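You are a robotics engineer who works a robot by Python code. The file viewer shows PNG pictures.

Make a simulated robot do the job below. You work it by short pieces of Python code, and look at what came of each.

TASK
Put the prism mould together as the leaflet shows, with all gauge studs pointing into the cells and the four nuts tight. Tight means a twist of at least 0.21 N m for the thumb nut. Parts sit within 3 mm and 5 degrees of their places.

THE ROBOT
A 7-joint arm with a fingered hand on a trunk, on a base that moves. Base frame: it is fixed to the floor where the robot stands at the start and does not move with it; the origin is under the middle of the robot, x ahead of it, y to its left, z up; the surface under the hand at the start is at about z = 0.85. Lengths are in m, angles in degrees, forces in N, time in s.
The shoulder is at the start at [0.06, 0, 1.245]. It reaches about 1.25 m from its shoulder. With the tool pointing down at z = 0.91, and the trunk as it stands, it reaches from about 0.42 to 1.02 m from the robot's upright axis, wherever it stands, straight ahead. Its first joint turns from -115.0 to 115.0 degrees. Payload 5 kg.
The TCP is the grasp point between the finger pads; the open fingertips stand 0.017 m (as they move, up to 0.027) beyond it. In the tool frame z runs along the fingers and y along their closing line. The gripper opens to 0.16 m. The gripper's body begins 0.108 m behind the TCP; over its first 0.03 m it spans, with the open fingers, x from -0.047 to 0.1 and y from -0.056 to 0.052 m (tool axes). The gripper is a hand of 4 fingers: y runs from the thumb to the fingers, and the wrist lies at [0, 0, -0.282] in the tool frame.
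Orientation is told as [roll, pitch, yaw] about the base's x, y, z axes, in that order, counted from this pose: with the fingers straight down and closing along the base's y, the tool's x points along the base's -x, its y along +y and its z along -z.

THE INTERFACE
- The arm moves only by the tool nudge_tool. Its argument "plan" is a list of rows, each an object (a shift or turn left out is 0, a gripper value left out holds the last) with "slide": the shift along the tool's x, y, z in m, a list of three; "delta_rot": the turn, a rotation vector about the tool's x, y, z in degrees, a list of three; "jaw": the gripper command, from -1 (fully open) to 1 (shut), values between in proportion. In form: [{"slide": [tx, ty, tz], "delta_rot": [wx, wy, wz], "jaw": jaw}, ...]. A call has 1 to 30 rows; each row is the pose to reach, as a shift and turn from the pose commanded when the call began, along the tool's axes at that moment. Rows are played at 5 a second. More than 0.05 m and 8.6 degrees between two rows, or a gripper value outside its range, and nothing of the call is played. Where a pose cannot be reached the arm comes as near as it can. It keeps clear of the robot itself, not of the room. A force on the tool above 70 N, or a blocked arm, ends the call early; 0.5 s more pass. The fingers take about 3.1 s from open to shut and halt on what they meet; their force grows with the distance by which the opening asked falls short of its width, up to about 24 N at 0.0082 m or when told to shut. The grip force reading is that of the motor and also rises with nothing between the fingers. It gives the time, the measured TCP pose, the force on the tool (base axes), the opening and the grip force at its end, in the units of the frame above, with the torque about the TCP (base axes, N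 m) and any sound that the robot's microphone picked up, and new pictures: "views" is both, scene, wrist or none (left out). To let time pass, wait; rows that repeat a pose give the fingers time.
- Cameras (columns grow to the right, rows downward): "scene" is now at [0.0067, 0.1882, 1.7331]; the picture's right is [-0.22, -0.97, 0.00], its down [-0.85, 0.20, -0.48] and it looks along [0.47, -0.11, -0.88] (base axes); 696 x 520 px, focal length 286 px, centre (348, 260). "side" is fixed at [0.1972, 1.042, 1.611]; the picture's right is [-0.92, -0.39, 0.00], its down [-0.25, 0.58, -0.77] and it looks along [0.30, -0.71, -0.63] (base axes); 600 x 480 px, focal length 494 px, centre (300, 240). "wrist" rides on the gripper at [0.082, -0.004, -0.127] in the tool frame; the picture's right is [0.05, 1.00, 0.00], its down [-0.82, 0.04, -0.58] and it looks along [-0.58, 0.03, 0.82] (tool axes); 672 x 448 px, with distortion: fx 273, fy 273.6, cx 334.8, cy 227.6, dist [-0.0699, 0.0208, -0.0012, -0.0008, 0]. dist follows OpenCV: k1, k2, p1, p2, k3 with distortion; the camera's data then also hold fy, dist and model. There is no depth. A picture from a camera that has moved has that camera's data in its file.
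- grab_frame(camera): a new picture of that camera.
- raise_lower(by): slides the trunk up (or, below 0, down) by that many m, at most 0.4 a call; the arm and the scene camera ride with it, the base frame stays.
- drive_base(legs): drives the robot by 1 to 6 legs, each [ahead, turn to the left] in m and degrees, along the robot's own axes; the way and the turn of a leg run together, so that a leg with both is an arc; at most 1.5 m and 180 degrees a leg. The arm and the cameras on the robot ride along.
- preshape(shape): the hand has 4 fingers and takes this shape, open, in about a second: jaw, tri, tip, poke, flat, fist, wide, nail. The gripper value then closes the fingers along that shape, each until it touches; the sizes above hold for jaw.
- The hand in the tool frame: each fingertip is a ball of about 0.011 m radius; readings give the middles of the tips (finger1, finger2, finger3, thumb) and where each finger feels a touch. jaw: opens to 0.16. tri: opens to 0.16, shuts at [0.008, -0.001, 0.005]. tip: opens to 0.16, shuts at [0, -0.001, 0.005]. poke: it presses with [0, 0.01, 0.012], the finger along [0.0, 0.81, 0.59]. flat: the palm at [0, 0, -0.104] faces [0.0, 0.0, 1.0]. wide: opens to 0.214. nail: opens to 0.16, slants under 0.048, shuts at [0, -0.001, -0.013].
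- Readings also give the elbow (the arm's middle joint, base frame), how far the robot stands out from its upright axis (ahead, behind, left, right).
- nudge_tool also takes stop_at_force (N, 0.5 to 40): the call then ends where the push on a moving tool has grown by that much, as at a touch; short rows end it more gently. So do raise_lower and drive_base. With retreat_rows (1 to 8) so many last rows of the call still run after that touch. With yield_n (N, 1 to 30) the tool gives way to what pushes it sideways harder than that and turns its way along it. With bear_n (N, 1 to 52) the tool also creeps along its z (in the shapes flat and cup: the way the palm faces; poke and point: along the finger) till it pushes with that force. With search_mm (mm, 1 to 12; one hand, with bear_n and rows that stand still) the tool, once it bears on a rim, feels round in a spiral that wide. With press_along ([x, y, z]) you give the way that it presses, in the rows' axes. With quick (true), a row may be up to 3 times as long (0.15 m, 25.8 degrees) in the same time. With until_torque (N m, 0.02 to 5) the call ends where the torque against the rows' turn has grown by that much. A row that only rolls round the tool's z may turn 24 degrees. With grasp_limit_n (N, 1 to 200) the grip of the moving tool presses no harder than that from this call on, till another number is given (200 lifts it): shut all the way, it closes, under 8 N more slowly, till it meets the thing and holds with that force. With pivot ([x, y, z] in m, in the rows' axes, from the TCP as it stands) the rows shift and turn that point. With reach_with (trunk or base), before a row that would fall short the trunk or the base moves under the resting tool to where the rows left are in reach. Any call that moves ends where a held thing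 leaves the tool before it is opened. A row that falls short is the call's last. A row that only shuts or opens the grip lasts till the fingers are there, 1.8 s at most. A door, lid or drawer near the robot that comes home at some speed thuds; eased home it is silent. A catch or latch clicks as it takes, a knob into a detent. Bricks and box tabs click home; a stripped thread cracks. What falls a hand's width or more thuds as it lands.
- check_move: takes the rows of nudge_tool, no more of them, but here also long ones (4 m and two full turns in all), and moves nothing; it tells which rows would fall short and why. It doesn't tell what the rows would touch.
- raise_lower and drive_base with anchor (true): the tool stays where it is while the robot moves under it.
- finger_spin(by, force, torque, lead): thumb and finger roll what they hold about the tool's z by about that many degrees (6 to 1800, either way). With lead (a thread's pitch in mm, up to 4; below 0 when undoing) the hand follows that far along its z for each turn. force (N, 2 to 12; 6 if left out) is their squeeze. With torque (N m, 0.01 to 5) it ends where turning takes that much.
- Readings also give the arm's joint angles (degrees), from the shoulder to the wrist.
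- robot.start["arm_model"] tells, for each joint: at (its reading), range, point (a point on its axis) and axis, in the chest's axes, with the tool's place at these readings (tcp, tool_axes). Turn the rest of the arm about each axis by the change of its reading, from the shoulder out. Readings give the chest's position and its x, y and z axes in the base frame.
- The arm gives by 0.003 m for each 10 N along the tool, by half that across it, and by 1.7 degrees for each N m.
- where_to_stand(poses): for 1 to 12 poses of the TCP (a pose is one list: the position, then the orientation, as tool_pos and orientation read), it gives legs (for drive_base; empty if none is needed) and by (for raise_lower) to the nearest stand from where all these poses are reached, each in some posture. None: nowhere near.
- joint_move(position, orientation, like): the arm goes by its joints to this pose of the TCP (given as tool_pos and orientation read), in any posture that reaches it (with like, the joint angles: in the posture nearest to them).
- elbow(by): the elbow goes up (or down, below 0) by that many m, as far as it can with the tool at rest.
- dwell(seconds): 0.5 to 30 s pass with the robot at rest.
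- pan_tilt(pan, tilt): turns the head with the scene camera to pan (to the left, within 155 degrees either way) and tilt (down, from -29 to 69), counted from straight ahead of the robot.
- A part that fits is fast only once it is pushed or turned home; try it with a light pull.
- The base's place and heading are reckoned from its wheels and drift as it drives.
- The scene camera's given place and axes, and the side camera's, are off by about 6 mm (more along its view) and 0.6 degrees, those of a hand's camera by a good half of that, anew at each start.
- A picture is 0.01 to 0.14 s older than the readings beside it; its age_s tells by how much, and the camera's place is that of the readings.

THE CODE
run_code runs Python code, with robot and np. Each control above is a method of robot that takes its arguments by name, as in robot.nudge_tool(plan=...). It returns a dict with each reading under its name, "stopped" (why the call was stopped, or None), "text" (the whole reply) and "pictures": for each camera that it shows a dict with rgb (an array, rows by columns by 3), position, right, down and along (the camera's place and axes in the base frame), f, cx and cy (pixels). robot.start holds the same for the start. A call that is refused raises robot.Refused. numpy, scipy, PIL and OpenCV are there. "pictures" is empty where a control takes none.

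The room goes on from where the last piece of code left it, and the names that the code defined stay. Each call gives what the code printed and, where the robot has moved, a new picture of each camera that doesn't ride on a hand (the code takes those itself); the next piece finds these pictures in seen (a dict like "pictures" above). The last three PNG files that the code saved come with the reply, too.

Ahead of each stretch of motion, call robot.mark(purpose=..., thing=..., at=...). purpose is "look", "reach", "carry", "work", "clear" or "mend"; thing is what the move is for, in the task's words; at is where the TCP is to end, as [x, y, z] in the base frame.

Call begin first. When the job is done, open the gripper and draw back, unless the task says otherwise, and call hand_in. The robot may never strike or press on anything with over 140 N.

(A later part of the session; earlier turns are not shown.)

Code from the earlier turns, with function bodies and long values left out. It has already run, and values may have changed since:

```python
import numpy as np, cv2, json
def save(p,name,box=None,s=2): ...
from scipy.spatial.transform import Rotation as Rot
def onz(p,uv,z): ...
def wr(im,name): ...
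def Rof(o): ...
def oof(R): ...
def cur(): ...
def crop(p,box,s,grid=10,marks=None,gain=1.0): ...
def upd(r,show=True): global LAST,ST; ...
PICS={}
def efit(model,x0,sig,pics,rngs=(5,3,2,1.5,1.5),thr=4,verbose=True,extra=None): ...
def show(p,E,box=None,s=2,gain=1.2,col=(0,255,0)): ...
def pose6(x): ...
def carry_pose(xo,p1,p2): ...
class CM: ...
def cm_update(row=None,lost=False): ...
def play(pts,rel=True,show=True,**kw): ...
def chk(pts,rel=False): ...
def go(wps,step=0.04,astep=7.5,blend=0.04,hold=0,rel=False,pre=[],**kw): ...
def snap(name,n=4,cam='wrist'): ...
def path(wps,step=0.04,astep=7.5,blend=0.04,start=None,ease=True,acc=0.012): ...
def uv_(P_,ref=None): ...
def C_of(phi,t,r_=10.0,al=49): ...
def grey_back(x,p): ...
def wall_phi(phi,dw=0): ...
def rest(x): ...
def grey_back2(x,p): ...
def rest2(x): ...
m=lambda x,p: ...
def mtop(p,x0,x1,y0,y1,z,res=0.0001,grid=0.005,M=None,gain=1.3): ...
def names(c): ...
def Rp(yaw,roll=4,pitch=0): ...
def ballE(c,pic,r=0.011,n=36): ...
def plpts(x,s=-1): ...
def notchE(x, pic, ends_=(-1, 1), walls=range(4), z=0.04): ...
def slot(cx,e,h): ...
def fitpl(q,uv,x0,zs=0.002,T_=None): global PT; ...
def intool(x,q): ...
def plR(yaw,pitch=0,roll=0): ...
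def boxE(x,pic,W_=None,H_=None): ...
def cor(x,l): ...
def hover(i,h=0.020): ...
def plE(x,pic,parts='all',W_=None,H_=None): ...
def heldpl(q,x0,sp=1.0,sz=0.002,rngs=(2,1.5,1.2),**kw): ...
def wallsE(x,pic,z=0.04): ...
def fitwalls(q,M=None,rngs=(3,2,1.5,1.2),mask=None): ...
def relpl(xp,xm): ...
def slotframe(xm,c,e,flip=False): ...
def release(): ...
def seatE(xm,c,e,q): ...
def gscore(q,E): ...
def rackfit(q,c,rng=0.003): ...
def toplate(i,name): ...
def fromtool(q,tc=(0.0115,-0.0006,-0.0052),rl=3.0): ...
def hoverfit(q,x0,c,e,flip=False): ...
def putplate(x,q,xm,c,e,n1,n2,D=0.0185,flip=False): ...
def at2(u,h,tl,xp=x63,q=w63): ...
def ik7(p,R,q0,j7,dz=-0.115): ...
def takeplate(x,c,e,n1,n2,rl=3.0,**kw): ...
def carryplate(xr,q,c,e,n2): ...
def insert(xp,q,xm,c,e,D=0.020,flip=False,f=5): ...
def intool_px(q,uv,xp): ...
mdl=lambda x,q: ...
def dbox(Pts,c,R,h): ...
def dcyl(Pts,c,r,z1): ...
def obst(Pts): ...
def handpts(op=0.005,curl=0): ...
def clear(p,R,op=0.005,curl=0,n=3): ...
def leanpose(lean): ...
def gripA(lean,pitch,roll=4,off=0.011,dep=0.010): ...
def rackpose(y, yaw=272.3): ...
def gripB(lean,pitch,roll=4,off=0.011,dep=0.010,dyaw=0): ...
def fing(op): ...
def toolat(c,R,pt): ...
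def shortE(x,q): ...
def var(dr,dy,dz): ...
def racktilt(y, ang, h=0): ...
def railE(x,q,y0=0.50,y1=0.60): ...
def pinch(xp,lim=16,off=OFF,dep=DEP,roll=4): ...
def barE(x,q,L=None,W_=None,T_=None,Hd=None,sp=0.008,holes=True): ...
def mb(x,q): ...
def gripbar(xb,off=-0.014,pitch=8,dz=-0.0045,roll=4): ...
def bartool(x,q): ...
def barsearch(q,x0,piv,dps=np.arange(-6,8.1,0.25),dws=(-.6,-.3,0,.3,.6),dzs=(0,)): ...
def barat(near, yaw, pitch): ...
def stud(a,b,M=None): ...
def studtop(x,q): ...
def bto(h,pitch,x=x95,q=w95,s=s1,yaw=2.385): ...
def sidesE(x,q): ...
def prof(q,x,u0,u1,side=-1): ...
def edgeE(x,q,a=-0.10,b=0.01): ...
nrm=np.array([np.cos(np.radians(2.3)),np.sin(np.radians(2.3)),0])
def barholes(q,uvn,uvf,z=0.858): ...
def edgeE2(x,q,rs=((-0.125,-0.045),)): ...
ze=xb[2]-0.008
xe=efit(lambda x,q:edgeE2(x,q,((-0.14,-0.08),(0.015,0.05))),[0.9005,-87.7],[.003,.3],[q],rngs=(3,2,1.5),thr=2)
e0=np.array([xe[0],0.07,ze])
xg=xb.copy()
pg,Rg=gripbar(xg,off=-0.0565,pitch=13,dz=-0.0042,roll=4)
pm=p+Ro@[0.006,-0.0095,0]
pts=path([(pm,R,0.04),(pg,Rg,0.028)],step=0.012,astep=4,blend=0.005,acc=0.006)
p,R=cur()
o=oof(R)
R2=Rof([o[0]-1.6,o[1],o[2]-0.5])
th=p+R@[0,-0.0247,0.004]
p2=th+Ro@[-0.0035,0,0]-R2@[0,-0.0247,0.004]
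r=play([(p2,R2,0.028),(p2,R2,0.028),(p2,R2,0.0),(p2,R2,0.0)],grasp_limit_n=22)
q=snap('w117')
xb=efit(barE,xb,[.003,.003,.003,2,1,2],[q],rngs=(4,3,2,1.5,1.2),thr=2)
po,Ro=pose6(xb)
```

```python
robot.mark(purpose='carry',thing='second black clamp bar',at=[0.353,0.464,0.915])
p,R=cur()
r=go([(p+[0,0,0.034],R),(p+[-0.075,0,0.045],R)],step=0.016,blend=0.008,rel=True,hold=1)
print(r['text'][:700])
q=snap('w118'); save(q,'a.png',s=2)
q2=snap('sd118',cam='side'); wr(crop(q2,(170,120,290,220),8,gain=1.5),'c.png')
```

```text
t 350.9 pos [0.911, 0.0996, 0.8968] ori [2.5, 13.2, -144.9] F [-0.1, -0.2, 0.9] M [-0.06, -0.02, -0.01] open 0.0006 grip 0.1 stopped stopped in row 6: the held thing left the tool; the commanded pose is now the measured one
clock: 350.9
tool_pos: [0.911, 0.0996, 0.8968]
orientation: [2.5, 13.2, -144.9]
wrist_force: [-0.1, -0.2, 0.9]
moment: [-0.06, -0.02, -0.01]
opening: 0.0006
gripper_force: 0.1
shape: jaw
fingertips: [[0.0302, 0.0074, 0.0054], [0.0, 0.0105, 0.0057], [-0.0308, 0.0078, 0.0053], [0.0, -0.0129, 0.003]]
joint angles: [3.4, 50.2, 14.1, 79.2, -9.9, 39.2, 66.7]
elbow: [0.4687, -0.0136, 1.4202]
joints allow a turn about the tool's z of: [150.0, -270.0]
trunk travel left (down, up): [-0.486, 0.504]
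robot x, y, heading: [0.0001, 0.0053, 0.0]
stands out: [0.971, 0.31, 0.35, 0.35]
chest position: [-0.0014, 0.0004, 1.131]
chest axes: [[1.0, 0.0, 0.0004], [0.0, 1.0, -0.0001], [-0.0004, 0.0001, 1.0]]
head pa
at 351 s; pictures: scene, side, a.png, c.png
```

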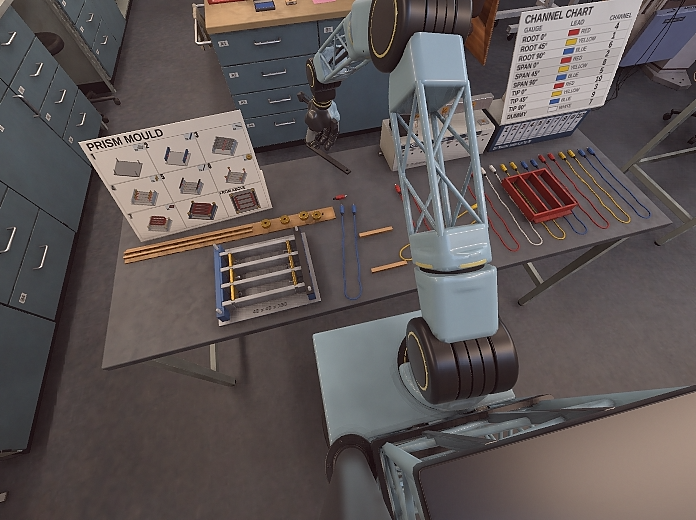

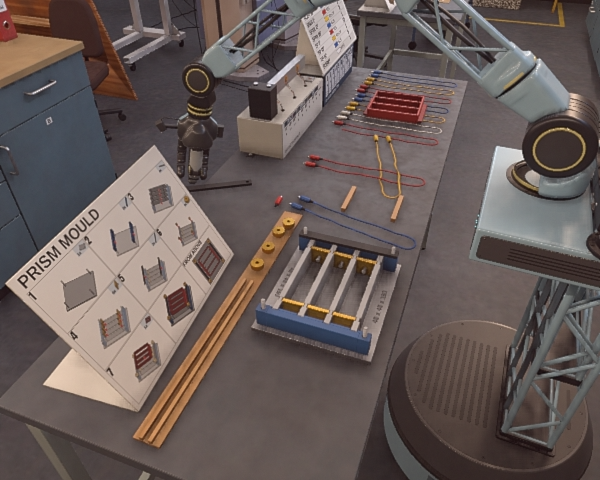

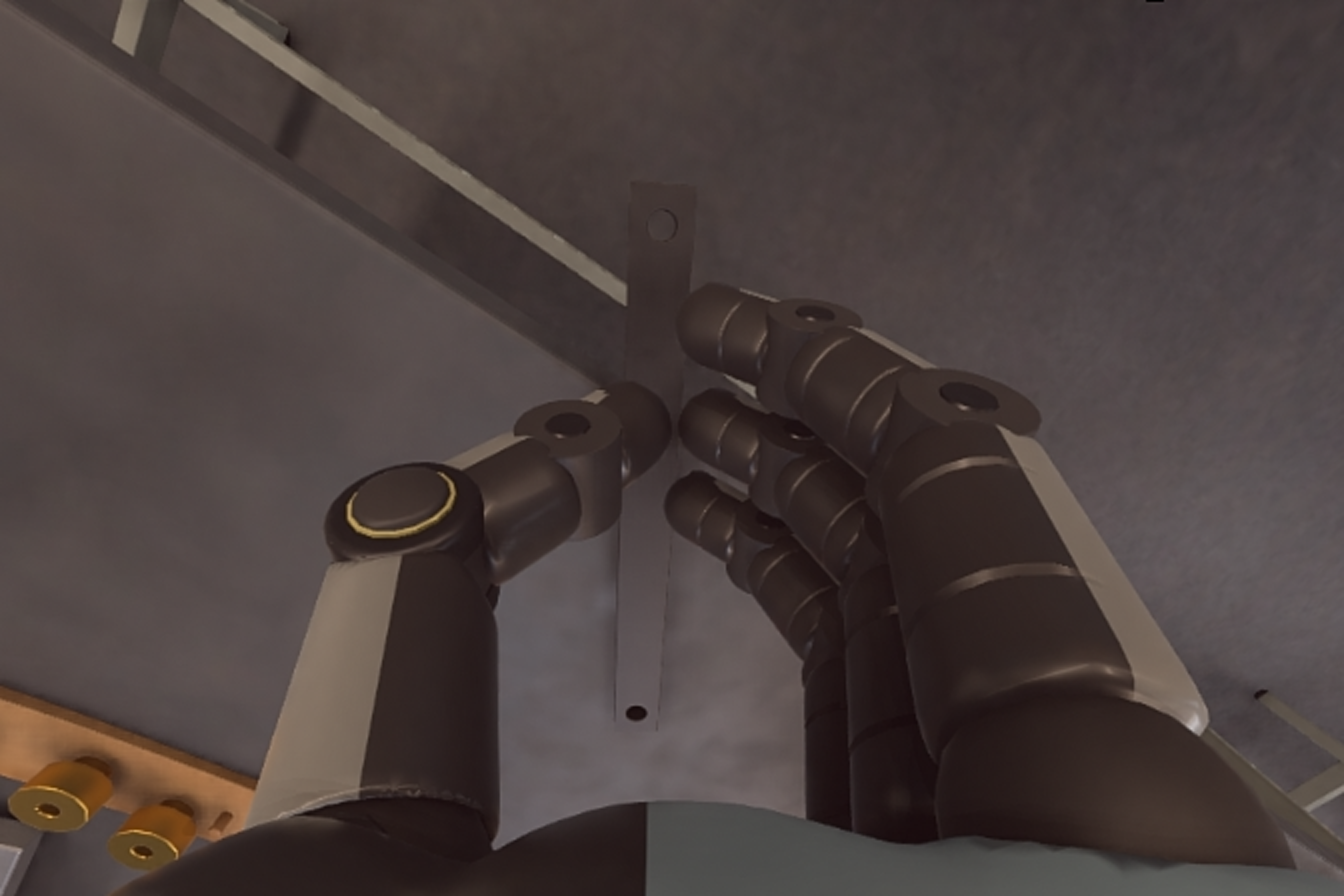

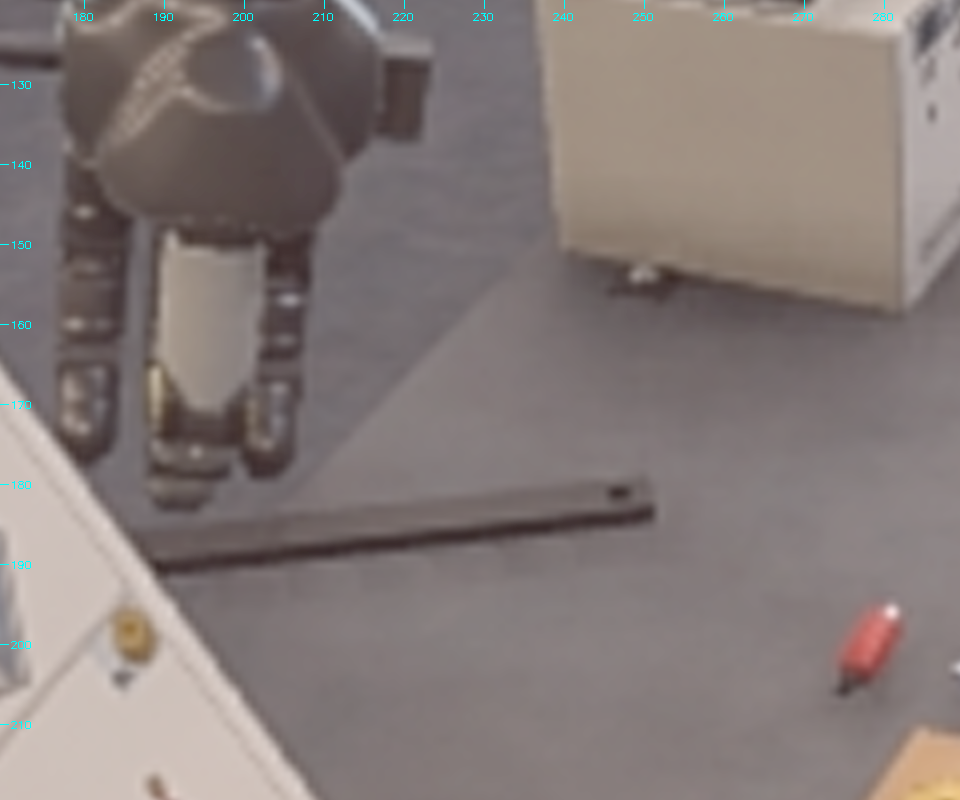

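```python
q=snap('w119')
xb_prev=np.array([0.8814,0.0672,0.858,0,0,-144.6])
xb=efit(barE,barholes(q,(331.5,112.5),(318,356.5),0.859),[.003,.003,.003,.3,.3,2],[q],rngs=(3,2,1.5,1.2),thr=2); bartool(xb,q)
ze=xb[2]-0.008
xe=efit(lambda x,q:edgeE2(x,q,((-0.16,-0.05),)),[0.9005,-87.7],[.003,.1],[q],rngs=(3,2,1.5),thr=2)
wr(show(q,np.vstack([barE(xb,q,sp=0.015),edgeE2(xe,q,((-0.16,0.0),(0.0,0.2)))]),(100,60,420,400),s=3,gain=1.6),'b.png')
po,Ro=pose6(xb); e0=np.array([xe[0],0.07,ze]); print('COM',(po-e0)@nrm,'shift in old bar axes',(po-xb_prev[:3])@plR(-144.6))
for n in ['w91','w92','w93','w94','w95','w96']:
    if n in PICS: print(n,PICS[n]['tcp'].round(4),oof(PICS[n]['Rt']).round(1),PICS[n]['tips'][[1,3]].tolist(),[k for k in PICS[n] if k not in('rgb','f32')][:30] if n=='w92' else '')
ims=[crop(PICS[n],(230,0,450,360),2,gain=1.5) for n in ['w92','w93','w94','w95'] if n in PICS]
wr(np.hstack(ims),'a.png')
```

```text
hole distance 0.2027
fit [   0.8684    0.078     0.8612   -0.0187   -0.111  -146.0976] 
 sd [0.0001 0.0001 0.0004 0.2976 0.2492 0.0529] n 84 med 0.28 inl 0.7
tips in bar [[-47.3, 16.3, 30.6], [-46.3, -7.2, 32.2]] bar rot in tool [ -2.29 -13.33  -0.78]
fit [  0.8984 -87.6504] 
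 sd [0.0002 0.0822] n 20 med 0.06 inl 1.0
COM -0.02963598594562779 shift in old bar axes [ 0.0043 -0.0163  0.0032]
w91 [ 0.4023 -0.0075  0.8939] [3.9 6.8 4.8] [[-0.0002, 0.0278, 0.0069], [0.0002, -0.0301, 0.004]] 
w92 [ 0.4043 -0.0077  0.8711] [4.  7.3 4.8] [[0.0004, 0.0176, 0.0059], [-0.0004, -0.0193, 0.0027]] ['position', 'right', 'down', 'along', 'f', 'cx', 'cy', 'fy', 'dist', 'model', 'age_s', 'tcp', 'Rt', 'tips', 'name', 'pos0', 'R0', 'cam', 'tcp_read']
w93 [ 0.4036 -0.0063  0.8896] [4.  7.4 4.8] [[0.0004, 0.0176, 0.0059], [-0.0004, -0.0193, 0.0027]] 
w94 [ 0.4036 -0.0064  0.8896] [4.  7.4 4.8] [[0.0004, 0.0176, 0.0059], [-0.0004, -0.0193, 0.0027]] 
w95 [0.4153 0.2293 0.9426] [3.7 1.  2.4] [[0.0004, 0.0176, 0.0059], [-0.0004, -0.0193, 0.0027]] 
w96 [0.4149 0.2303 0.9224] [ 3.9 -1.4  2.2] [[0.0004, 0.0176, 0.0059], [-0.0004, -0.0193, 0.0027]]
at 351 s; pictures: b.png, a.png
```

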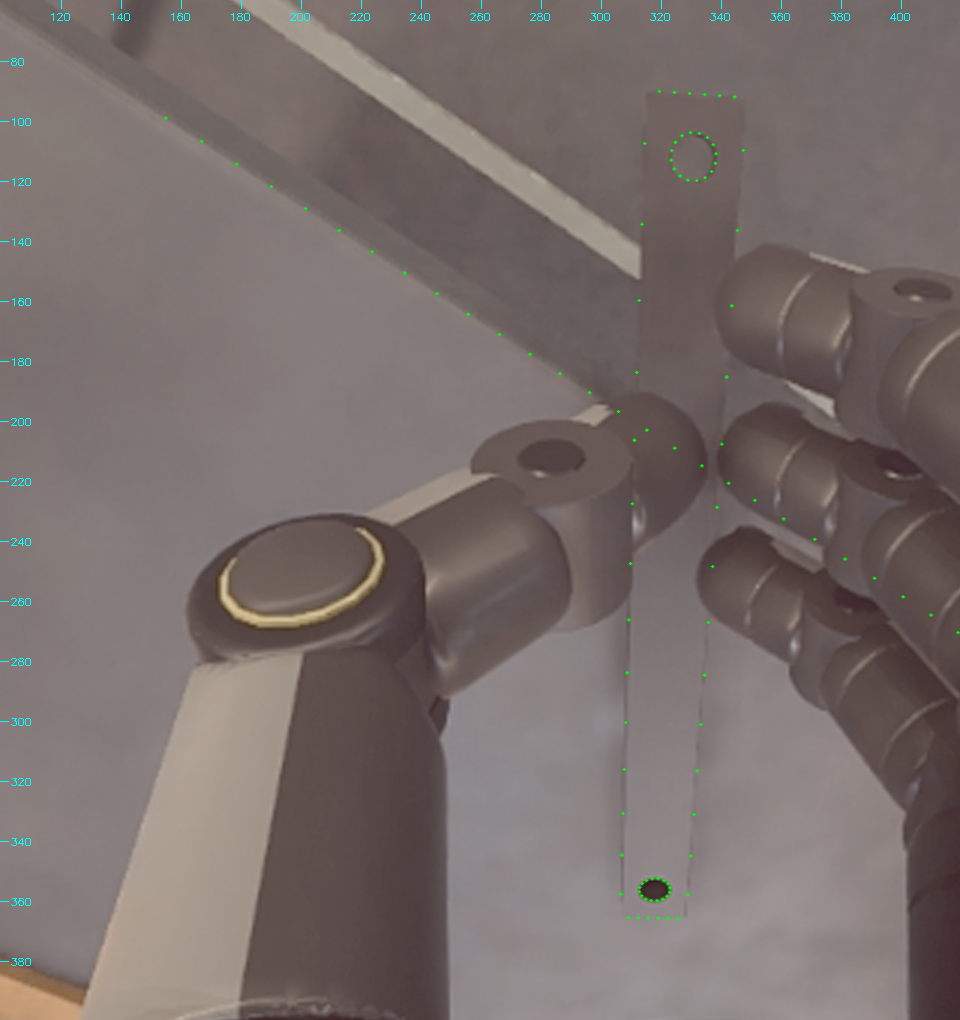

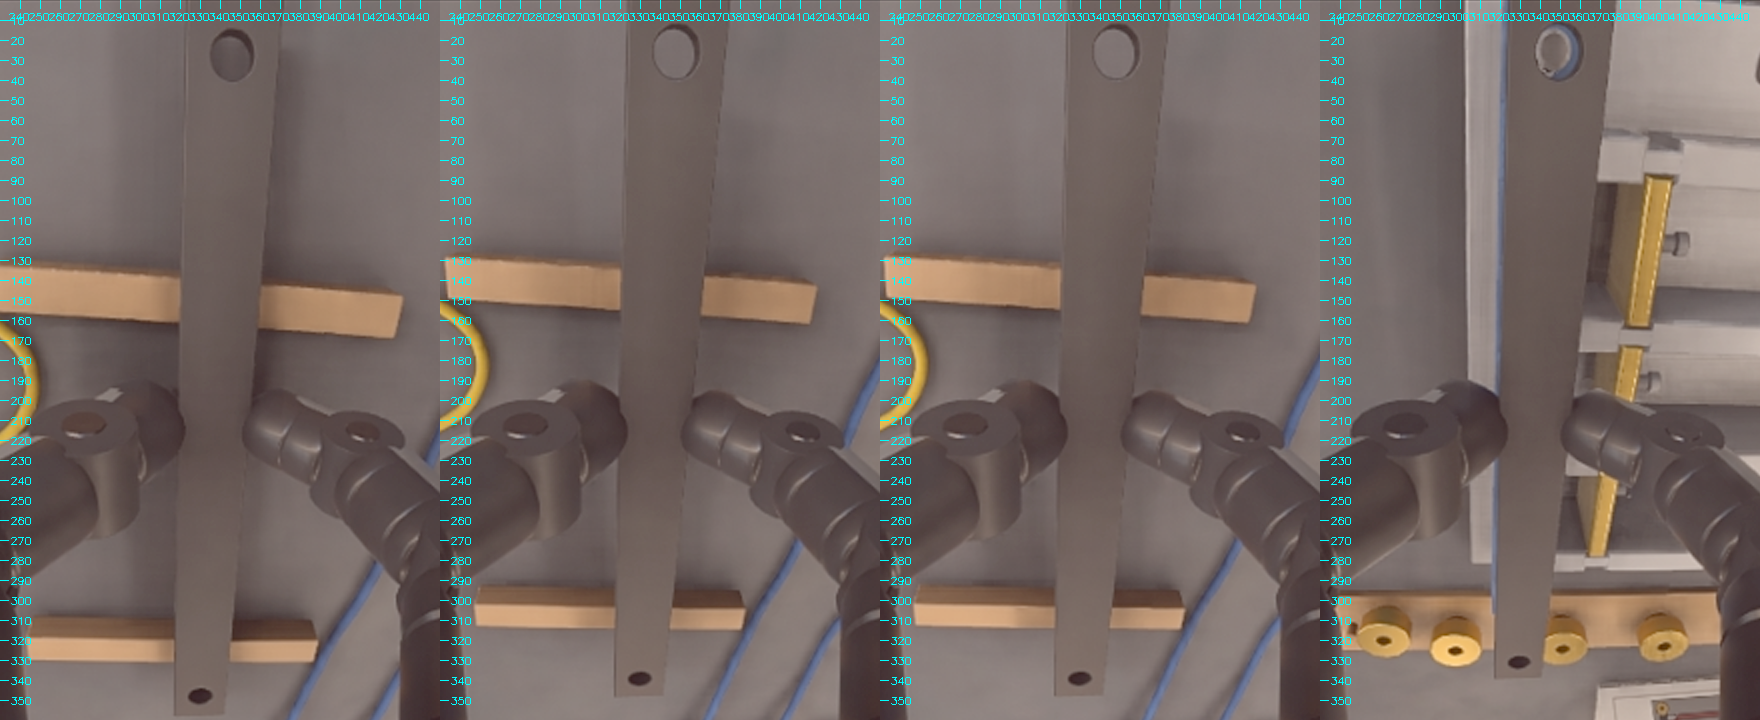

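```python
xg=xb.copy(); xg[2]=0.858; xg[3:5]=0
pg,Rg=gripbar(xg,off=-0.085,pitch=8,dz=-0.0042,roll=4)
robot.mark(purpose='mend',thing='second black clamp bar',at=pg.round(4).tolist())
r=upd(robot.preshape(shape='tip')); CM.p,CM.R=cur(); cm_update(None,lost=True)
p,R=cur()
pts=[(p,R,0.032)]+path([(pg+[0,0,0.028],Rg,0.032),(pg,Rg,0.032)],step=0.007,astep=4,blend=0.012,acc=0.004)
print(len(pts),chk(pts,True))
r=play(pts+[pts[-1]]*2,stop_at_force=6)
print(r['text'][:600])
q=snap('w120'); save(q,'a.png',s=2)
xb=efit(barE,xg,[.003,.003,.003,.5,.4,2],[q],rngs=(6,4,3,2,1.5,1.2),thr=2); bartool(xb,q)
wr(show(q,barE(xb,q,sp=0.015),(240,120,440,420),s=3,gain=1.6),'b.png')
```

```text
t 351.8 pos [0.9112, 0.0995, 0.8964] ori [2.5, 13.2, -144.9] F [0.3, 0.3, 0.6] M [0.02, 0.02, 0.0] open 0.159 grip 0.0 stopped None
12 every row is in reach
t 358.0 pos [0.9369, 0.1258, 0.8582] ori [4.0, 8.0, -145.8] F [1.0, 0.2, -0.3] M [0.0, 0.0, 0.0] open 0.0328 grip 0.0 stopped None
clock: 358.0
tool_pos: [0.9369, 0.1258, 0.8582]
orientation: [4.0, 8.0, -145.8]
wrist_force: [1.0, 0.2, -0.3]
mean force: [0.01, 0.15, 0.01]
moment: [0.0, 0.0, 0.0]
opening: 0.0328
gripper_force: 0.0
shape: tip
fingertips: [[0.0295, 0.1225, -0.0134], [0.0004, 0.0259, 0.0058], [-0.0302, 0.1249, -0.0144], [0.0002, -0.0295, 0.0037]]
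joint angles: [-2.8, 57.1, 9.9, 68.6, -11.6, 46.2, 71.2]
elbow: [0.5, 0.0283, 1.3645]
joints allow a turn about the tool's z of: [130.0, -270.0]
trunk travel left (down, up): [-0.486, 0.504]
robot x, y, heading: [0.0, 0.0053, 0.0]
stands out: [1.045, 0.31, 0.35, 0.35]
fit [   0.8695    0.0764    0.8536   -0.0869    0.44   -146.1263] 
 sd [0.0002 0.0002 0.0006 0.4948 0.2457 0.0633] n 78 med 0.31 inl 0.79
tips in bar [[-84.0, 24.0, 0.7], [-83.8, -31.4, -1.2]] bar rot in tool [-4.12 -7.55  0.25]
at 358 s; pictures: scene, side, a.png, b.png
```

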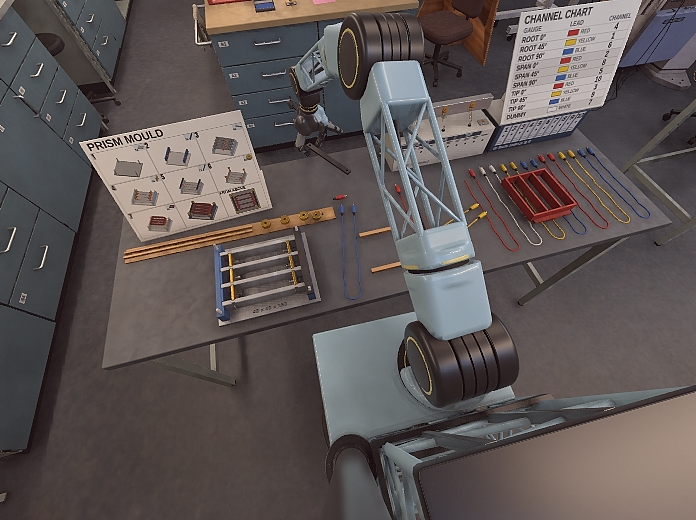

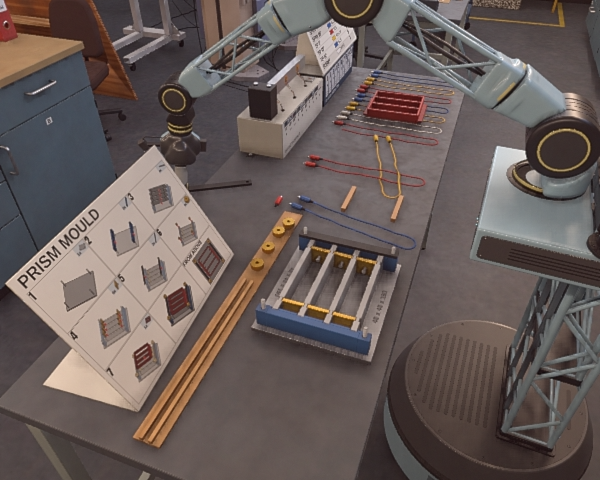

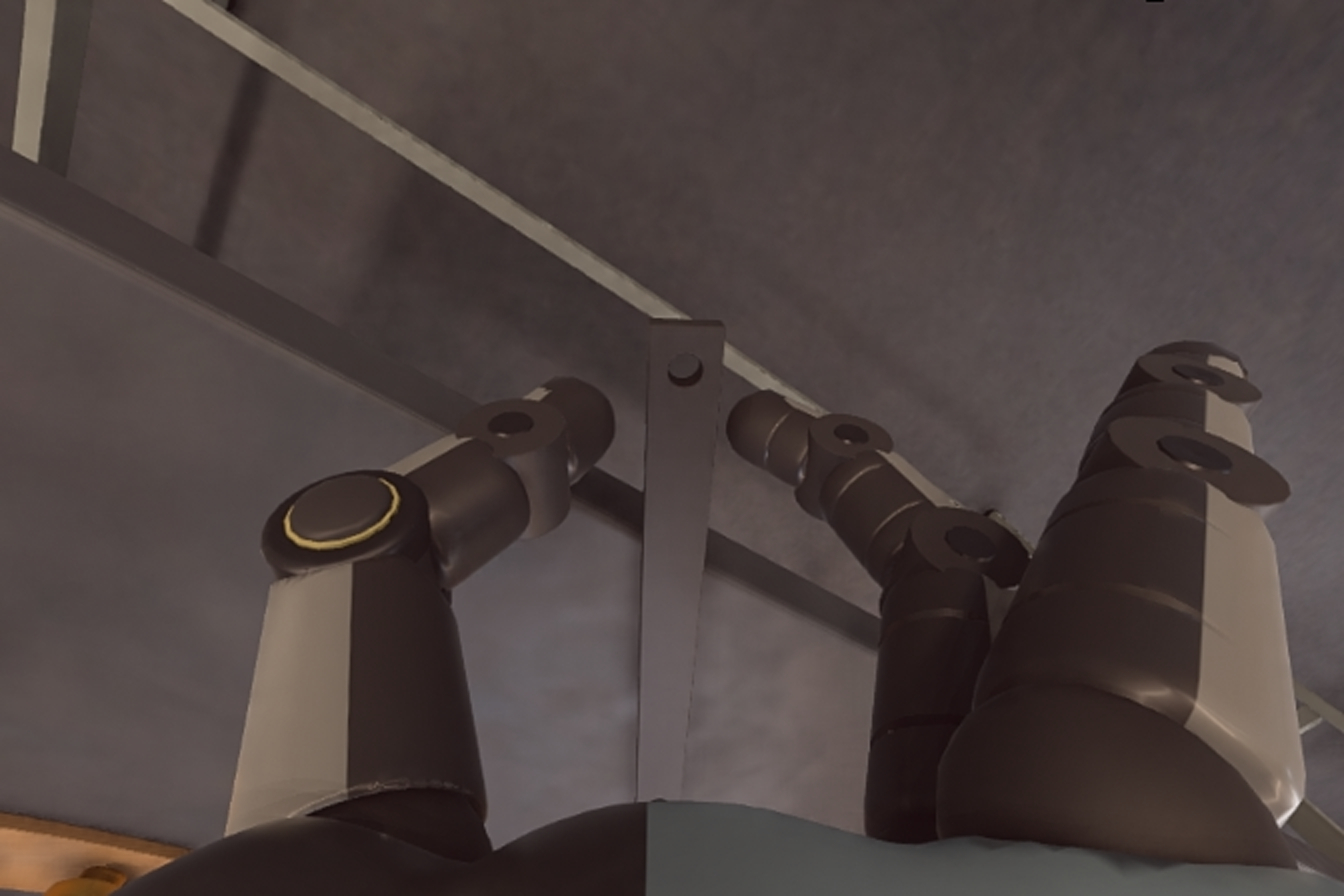

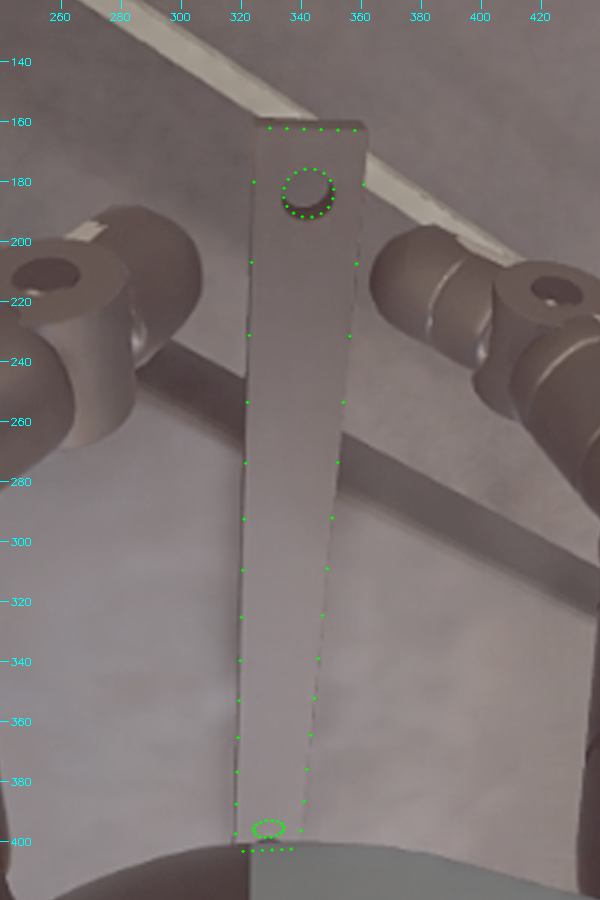

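```python
m=np.zeros((448,672),bool); m[400:]=True; q['mask']=m
xb=efit(barE,barholes(q,(342.5,184),(329.3,402),0.858),[.003,.003,.002,.3,.4,2],[q],rngs=(2,1.5,1.2),thr=2); bartool(xb,q)
wr(show(q,barE(xb,q,sp=0.015),(280,150,400,420),s=4,gain=1.6),'b.png')
print(q['tcp'],(q['tips']@q['Rt'].T+q['tcp']).round(4))
```

```text
hole distance 0.2021
fit [   0.8701    0.0772    0.8585   -0.0282   -0.1191 -145.932 ] 
 sd [0.0002 0.0002 0.0005 0.2986 0.2218 0.0679] n 69 med 0.24 inl 0.83
tips in bar [[-83.0, 24.6, -3.4], [-82.9, -30.9, -5.2]] bar rot in tool [-4.09 -8.1   0.48]
[0.937  0.1245 0.8588] [[1.0268 0.0389 0.8847]
 [0.9526 0.1033 0.8549]
 [0.979  0.0037 0.8775]
 [0.9215 0.1492 0.8531]]
at 358 s; pictures: b.png
```

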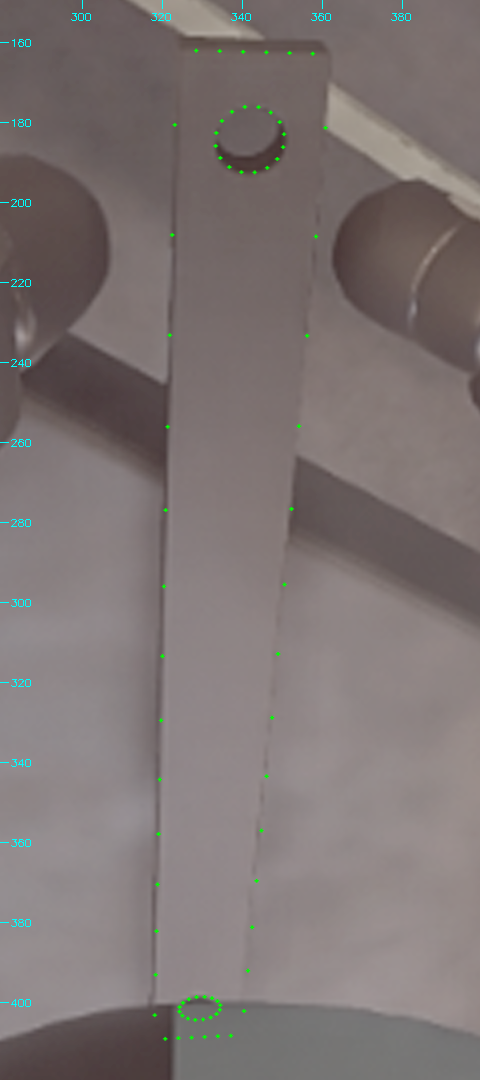

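```python
po,Ro=pose6(xb); p,R=cur(); o=oof(R); R2=Rof([o[0]-0.8,o[1],o[2]+0.3]); p2=p+Ro@[0,0.0027,0]
r=play([(p2,R2,0.032),(p2,R2,0.0),(p2,R2,0.0),(p2,R2,0.0)],grasp_limit_n=22)
print([l for l in r['text'].split('\n') if l.startswith(('fingertips','touch','mean'))])
p,R=cur()
r=play([(p+[0,0,d],R) for d in (0.002,0.004,0.004,0.004,0.004)],stop_at_force=8)
print([l for l in r['text'].split('\n') if l.startswith(('fingertips','touch','mean','robot x'))])
q=snap('w121'); q['mask']=m; save(q,'a.png',s=2)
```

```text
t 359.9 pos [0.9403, 0.1232, 0.8569] ori [3.3, 8.0, -146.0] F [-0.1, 0.3, 0.0] M [0.0, 0.01, -0.04] open 0.0168 grip 21.5 stopped None
['mean force: [0.21, -0.08, 0.01]', 'fingertips: [[0.0299, 0.1099, -0.0031], [0.001, 0.0157, 0.0066], [-0.0295, 0.1108, -0.004], [-0.0001, -0.0213, 0.0042]]', 'touch: [-, [0.0001, 0.0085, 0.0047], -, [0.0003, -0.0115, 0.0035]]']
t 361.4 pos [0.9385, 0.1236, 0.862] ori [3.3, 8.0, -146.0] F [-0.7, -0.5, -1.9] M [-0.01, -0.02, 0.0] open 0.0167 grip 22.0 stopped None
['mean force: [-0.25, -0.03, -1.78]', 'fingertips: [[0.0301, 0.0974, 0.0039], [0.001, 0.0157, 0.0066], [-0.0301, 0.0946, 0.005], [0.0001, -0.0204, 0.0024]]', 'touch: [-, [0.0005, 0.0092, 0.0049], -, [-0.0005, -0.011, 0.0044]]', 'robot x, y, heading: [0.0, 0.0053, 0.0]']
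at 361 s; pictures: scene, side, a.png
```

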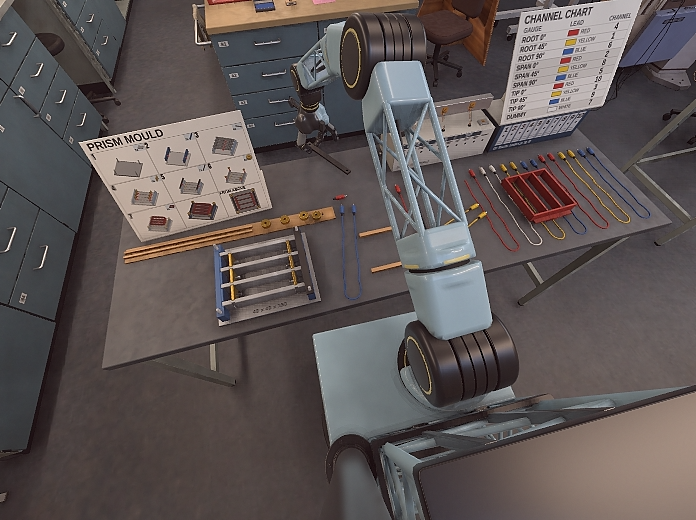

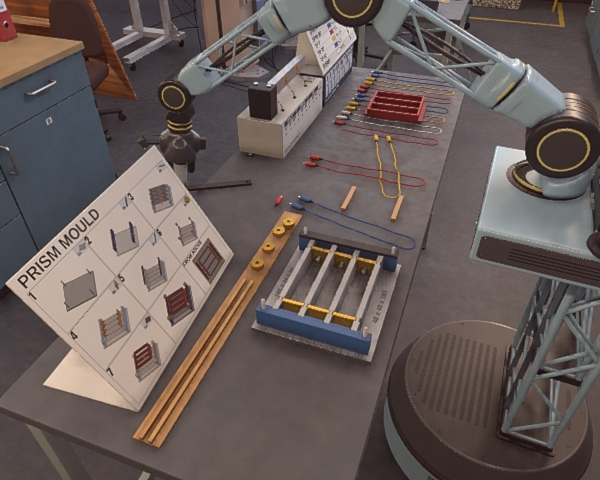

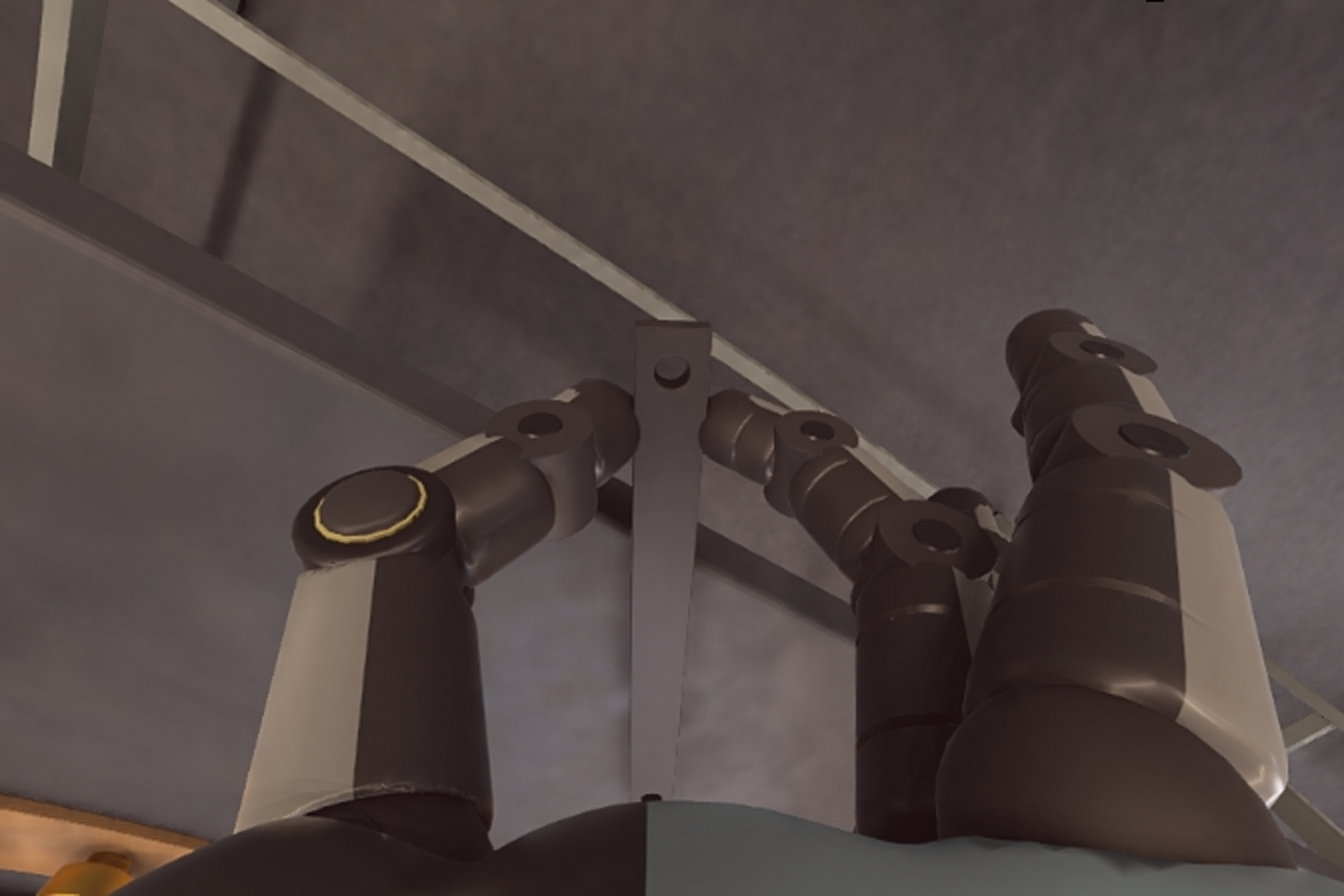

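```python
q=PICS['w121']
xb=efit(barE,barholes(q,(336,186),(326,400.5),0.860)+[0,0,0,0,1,0],[.003,.003,.003,.5,1,2],[q],rngs=(3,2,1.5,1.2),thr=2); bartool(xb,q)
po,Ro=pose6(xb); LOW=po+Ro@[0.1118,0,-0.008]; print('low end',LOW)
p,R=cur(); ax=Ro[:,1].copy(); ax[2]=0; ax/=np.linalg.norm(ax)
def about(c,rv,p,R): 
    D=Rot.from_rotvec(rv,degrees=True).as_matrix(); return c+D@(p-c),D@R
pts=[about(LOW,ax*a,p,R) for a in (1,3.5,6.5,9,10,10,10,10)]
print(pts[-1][0],oof(pts[-1][1]))
r=play(pts)
print([l for l in r['text'].split('\n') if l.startswith(('fingertips','touch','mean','robot x'))])
q=snap('w122'); q['mask']=m
wr(np.hstack([crop(PICS[n],(290,150,380,240),8,gain=1.6) for n in ('w121','w122')]),'a.png')
```

```text
hole distance 0.1998
fit [   0.8683    0.0782    0.8603   -0.0319    0.7    -145.8766] 
 sd [0.0003 0.0003 0.0007 0.495  0.2838 0.0688] n 78 med 0.4 inl 0.71
tips in bar [[-84.1, 17.7, -5.2], [-83.0, -18.5, -3.3]] bar rot in tool [-3.4  -7.21  0.45]
low end [0.7759 0.0156 0.8509]
[0.9335 0.1204 0.8951] [   3.3279   17.9242 -145.907 ]
t 363.1 pos [0.9354, 0.1205, 0.8954] ori [3.0, 18.0, -145.6] F [-0.4, 0.6, -2.0] M [-0.04, 0.0, -0.03] open 0.0167 grip 21.6 stopped None
['mean force: [-0.42, 0.27, -1.76]', 'fingertips: [[0.0297, 0.0957, 0.0037], [0.001, 0.0157, 0.0066], [-0.0301, 0.0946, 0.005], [0.0001, -0.0204, 0.0024]]', 'touch: [-, [0.0007, 0.0094, 0.0054], -, [0.0, -0.0111, 0.0039]]', 'robot x, y, heading: [0.0, 0.0053, 0.0]']
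at 363 s; pictures: scene, side, a.png
```

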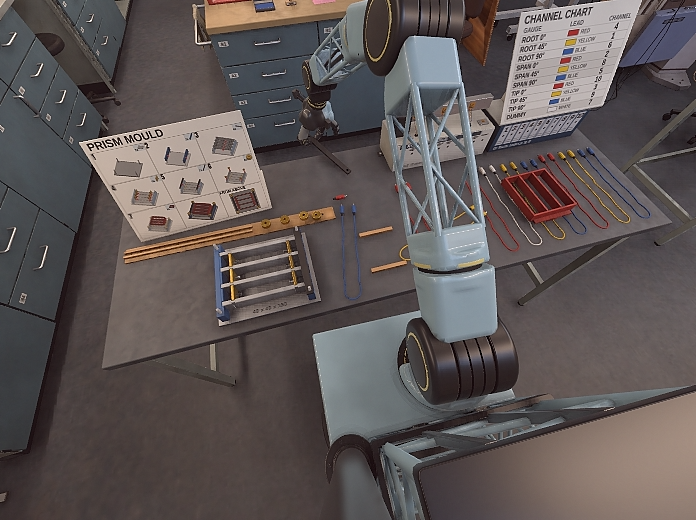

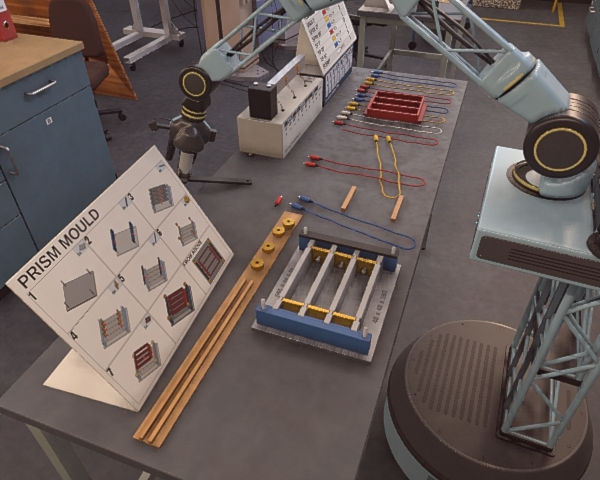

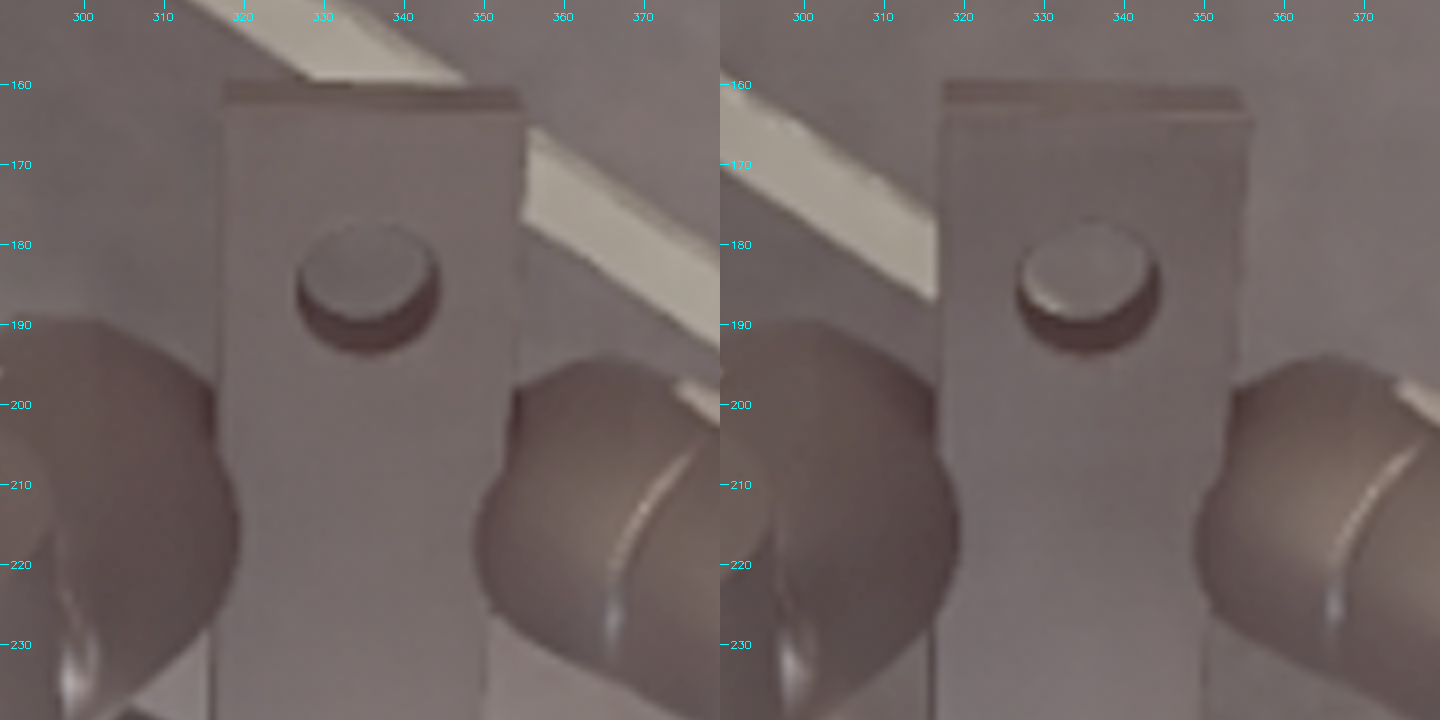

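```python
q=PICS['w122']; xb=carry_pose(xb,PICS['w121'],q); po,Ro=pose6(xb); LOW=po+Ro@[0.1118,0,-0.008]; print(xb,LOW)
p,R=cur()
# far block from the pictures of the first bar
wb=PICS['w92']; print('far block top corners',onz(wb,np.array([[392,313.5],[387,331.]]),0.864))
pin=Ro.T@(p-LOW); Rin=Ro.T@R     # hand in the frame of the bar's low edge
def hold(low,slope,yaw): 
    Rb=plR(yaw,slope); return np.array(low)+Rb@pin,Rb@Rin
L0=LOW.copy(); L1=np.array([0.643,-0.006,LOW[2]])
sl0,yw0=xb[4],xb[5]
sm=lambda t: np.clip(t,0,1)**2*(3-2*np.clip(t,0,1))
N=40; pts=[]
for i in range(1,N+1):
    t=i/N
    slope=sl0+(21-sl0)*sm(t/0.2)+(9.5-21)*sm((t-0.72)/0.28)
    yaw=yw0+(4-yw0)*sm(t/0.80)
    low=L0+(L1-L0)*sm((t-0.55)/0.45)
    pts.append(hold(low,slope,yaw))
ps=np.array([a for a,b in pts]); print(np.linalg.norm(np.diff(ps,axis=0),axis=1).max(), max(Rot.from_matrix(a[1].T@b[1]).magnitude() for a,b in zip(pts[:-1],pts[1:]))*57.3)
print(ps[::4].round(3)); print(chk(pts,True)); print([clear(a,b,0.017,1,1)[0] for a,b in pts[::3]])
```

```text
[   0.8683    0.0761    0.881    -0.2257   10.7498 -145.5118] [0.779  0.0147 0.8523]
far block top corners [[0.484  0.0447 0.864 ]
 [0.5029 0.0452 0.864 ]]
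0.021775087209179804 6.999757533793858
[[ 0.935  0.121  0.898]
 [ 0.911  0.141  0.919]
 [ 0.861  0.173  0.93 ]
 [ 0.785  0.193  0.93 ]
 [ 0.702  0.175  0.93 ]
 [ 0.637  0.123  0.93 ]
 [ 0.597  0.059  0.93 ]
 [ 0.555  0.008  0.93 ]
 [ 0.506 -0.01   0.918]
 [ 0.465 -0.016  0.899]]
every row is in reach
[(29.1, 'table', 30), (42.1, 'table', 30), (54.7, 'table', 30), (55.8, 'table', 30), (55.8, 'table', 30), (55.8, 'table', 30), (53.7, 'nut', 15), (54.2, 'nut', 0), (46.3, 'nut', 30), (47.3, 'nut', 30), (52.8, 'table', 30), (42.0, 'table', 30), (30.1, 'table', 30), (24.4, 'table', 30)]
at 363 s; pictures: scene, side
```

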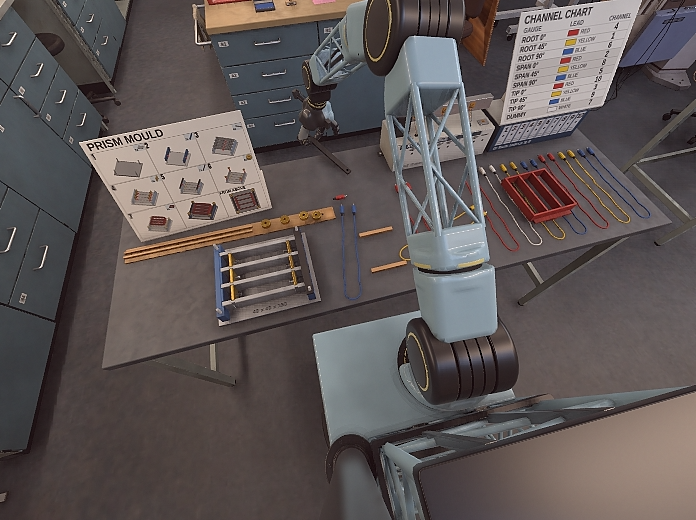

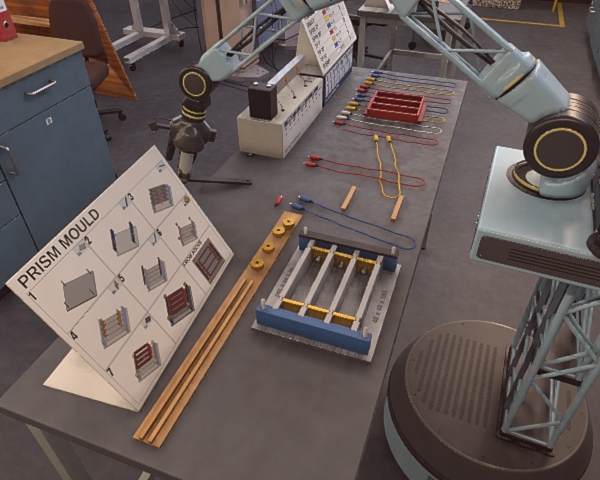

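```python
robot.mark(purpose='mend',thing='second black clamp bar',at=pts[-1][0].round(4).tolist())
rows=[(CM.p+(a-p),b@R.T@CM.R) for a,b in pts]
r=play(rows+[rows[-1]],rel=False)
print([l for l in r['text'].split('\n') if l.startswith(('fingertips','touch','mean','robot x','joint a'))])
q=snap('w123'); q['mask']=m; save(q,'a.png',s=2)
```

```text
t 367.8 pos [0.636, 0.1239, 0.9281] ori [3.2, 28.3, -37.1] F [-0.1, -0.3, -1.1] M [-0.01, 0.03, 0.02] open 0.0167 grip 21.8 stopped None
t 371.9 pos [0.4525, -0.0191, 0.892] ori [3.4, 17.0, 4.0] F [-0.8, 0.4, -1.6] M [-0.01, 0.01, 0.02] open 0.0169 grip 21.8 stopped None
['fingertips: [[0.0301, 0.0936, 0.0043], [0.001, 0.0157, 0.0066], [-0.0301, 0.0946, 0.005], [0.0001, -0.0204, 0.0024]]', 'touch: [-, [0.0003, 0.0098, 0.0044], -, [0.0002, -0.0112, 0.0041]]', 'joint angles: [58.0, 48.8, 67.5, 131.2, -48.2, 58.7, -48.5]', 'robot x, y, heading: [0.0, 0.0053, 0.0]']
at 372 s; pictures: scene, side, a.png
```

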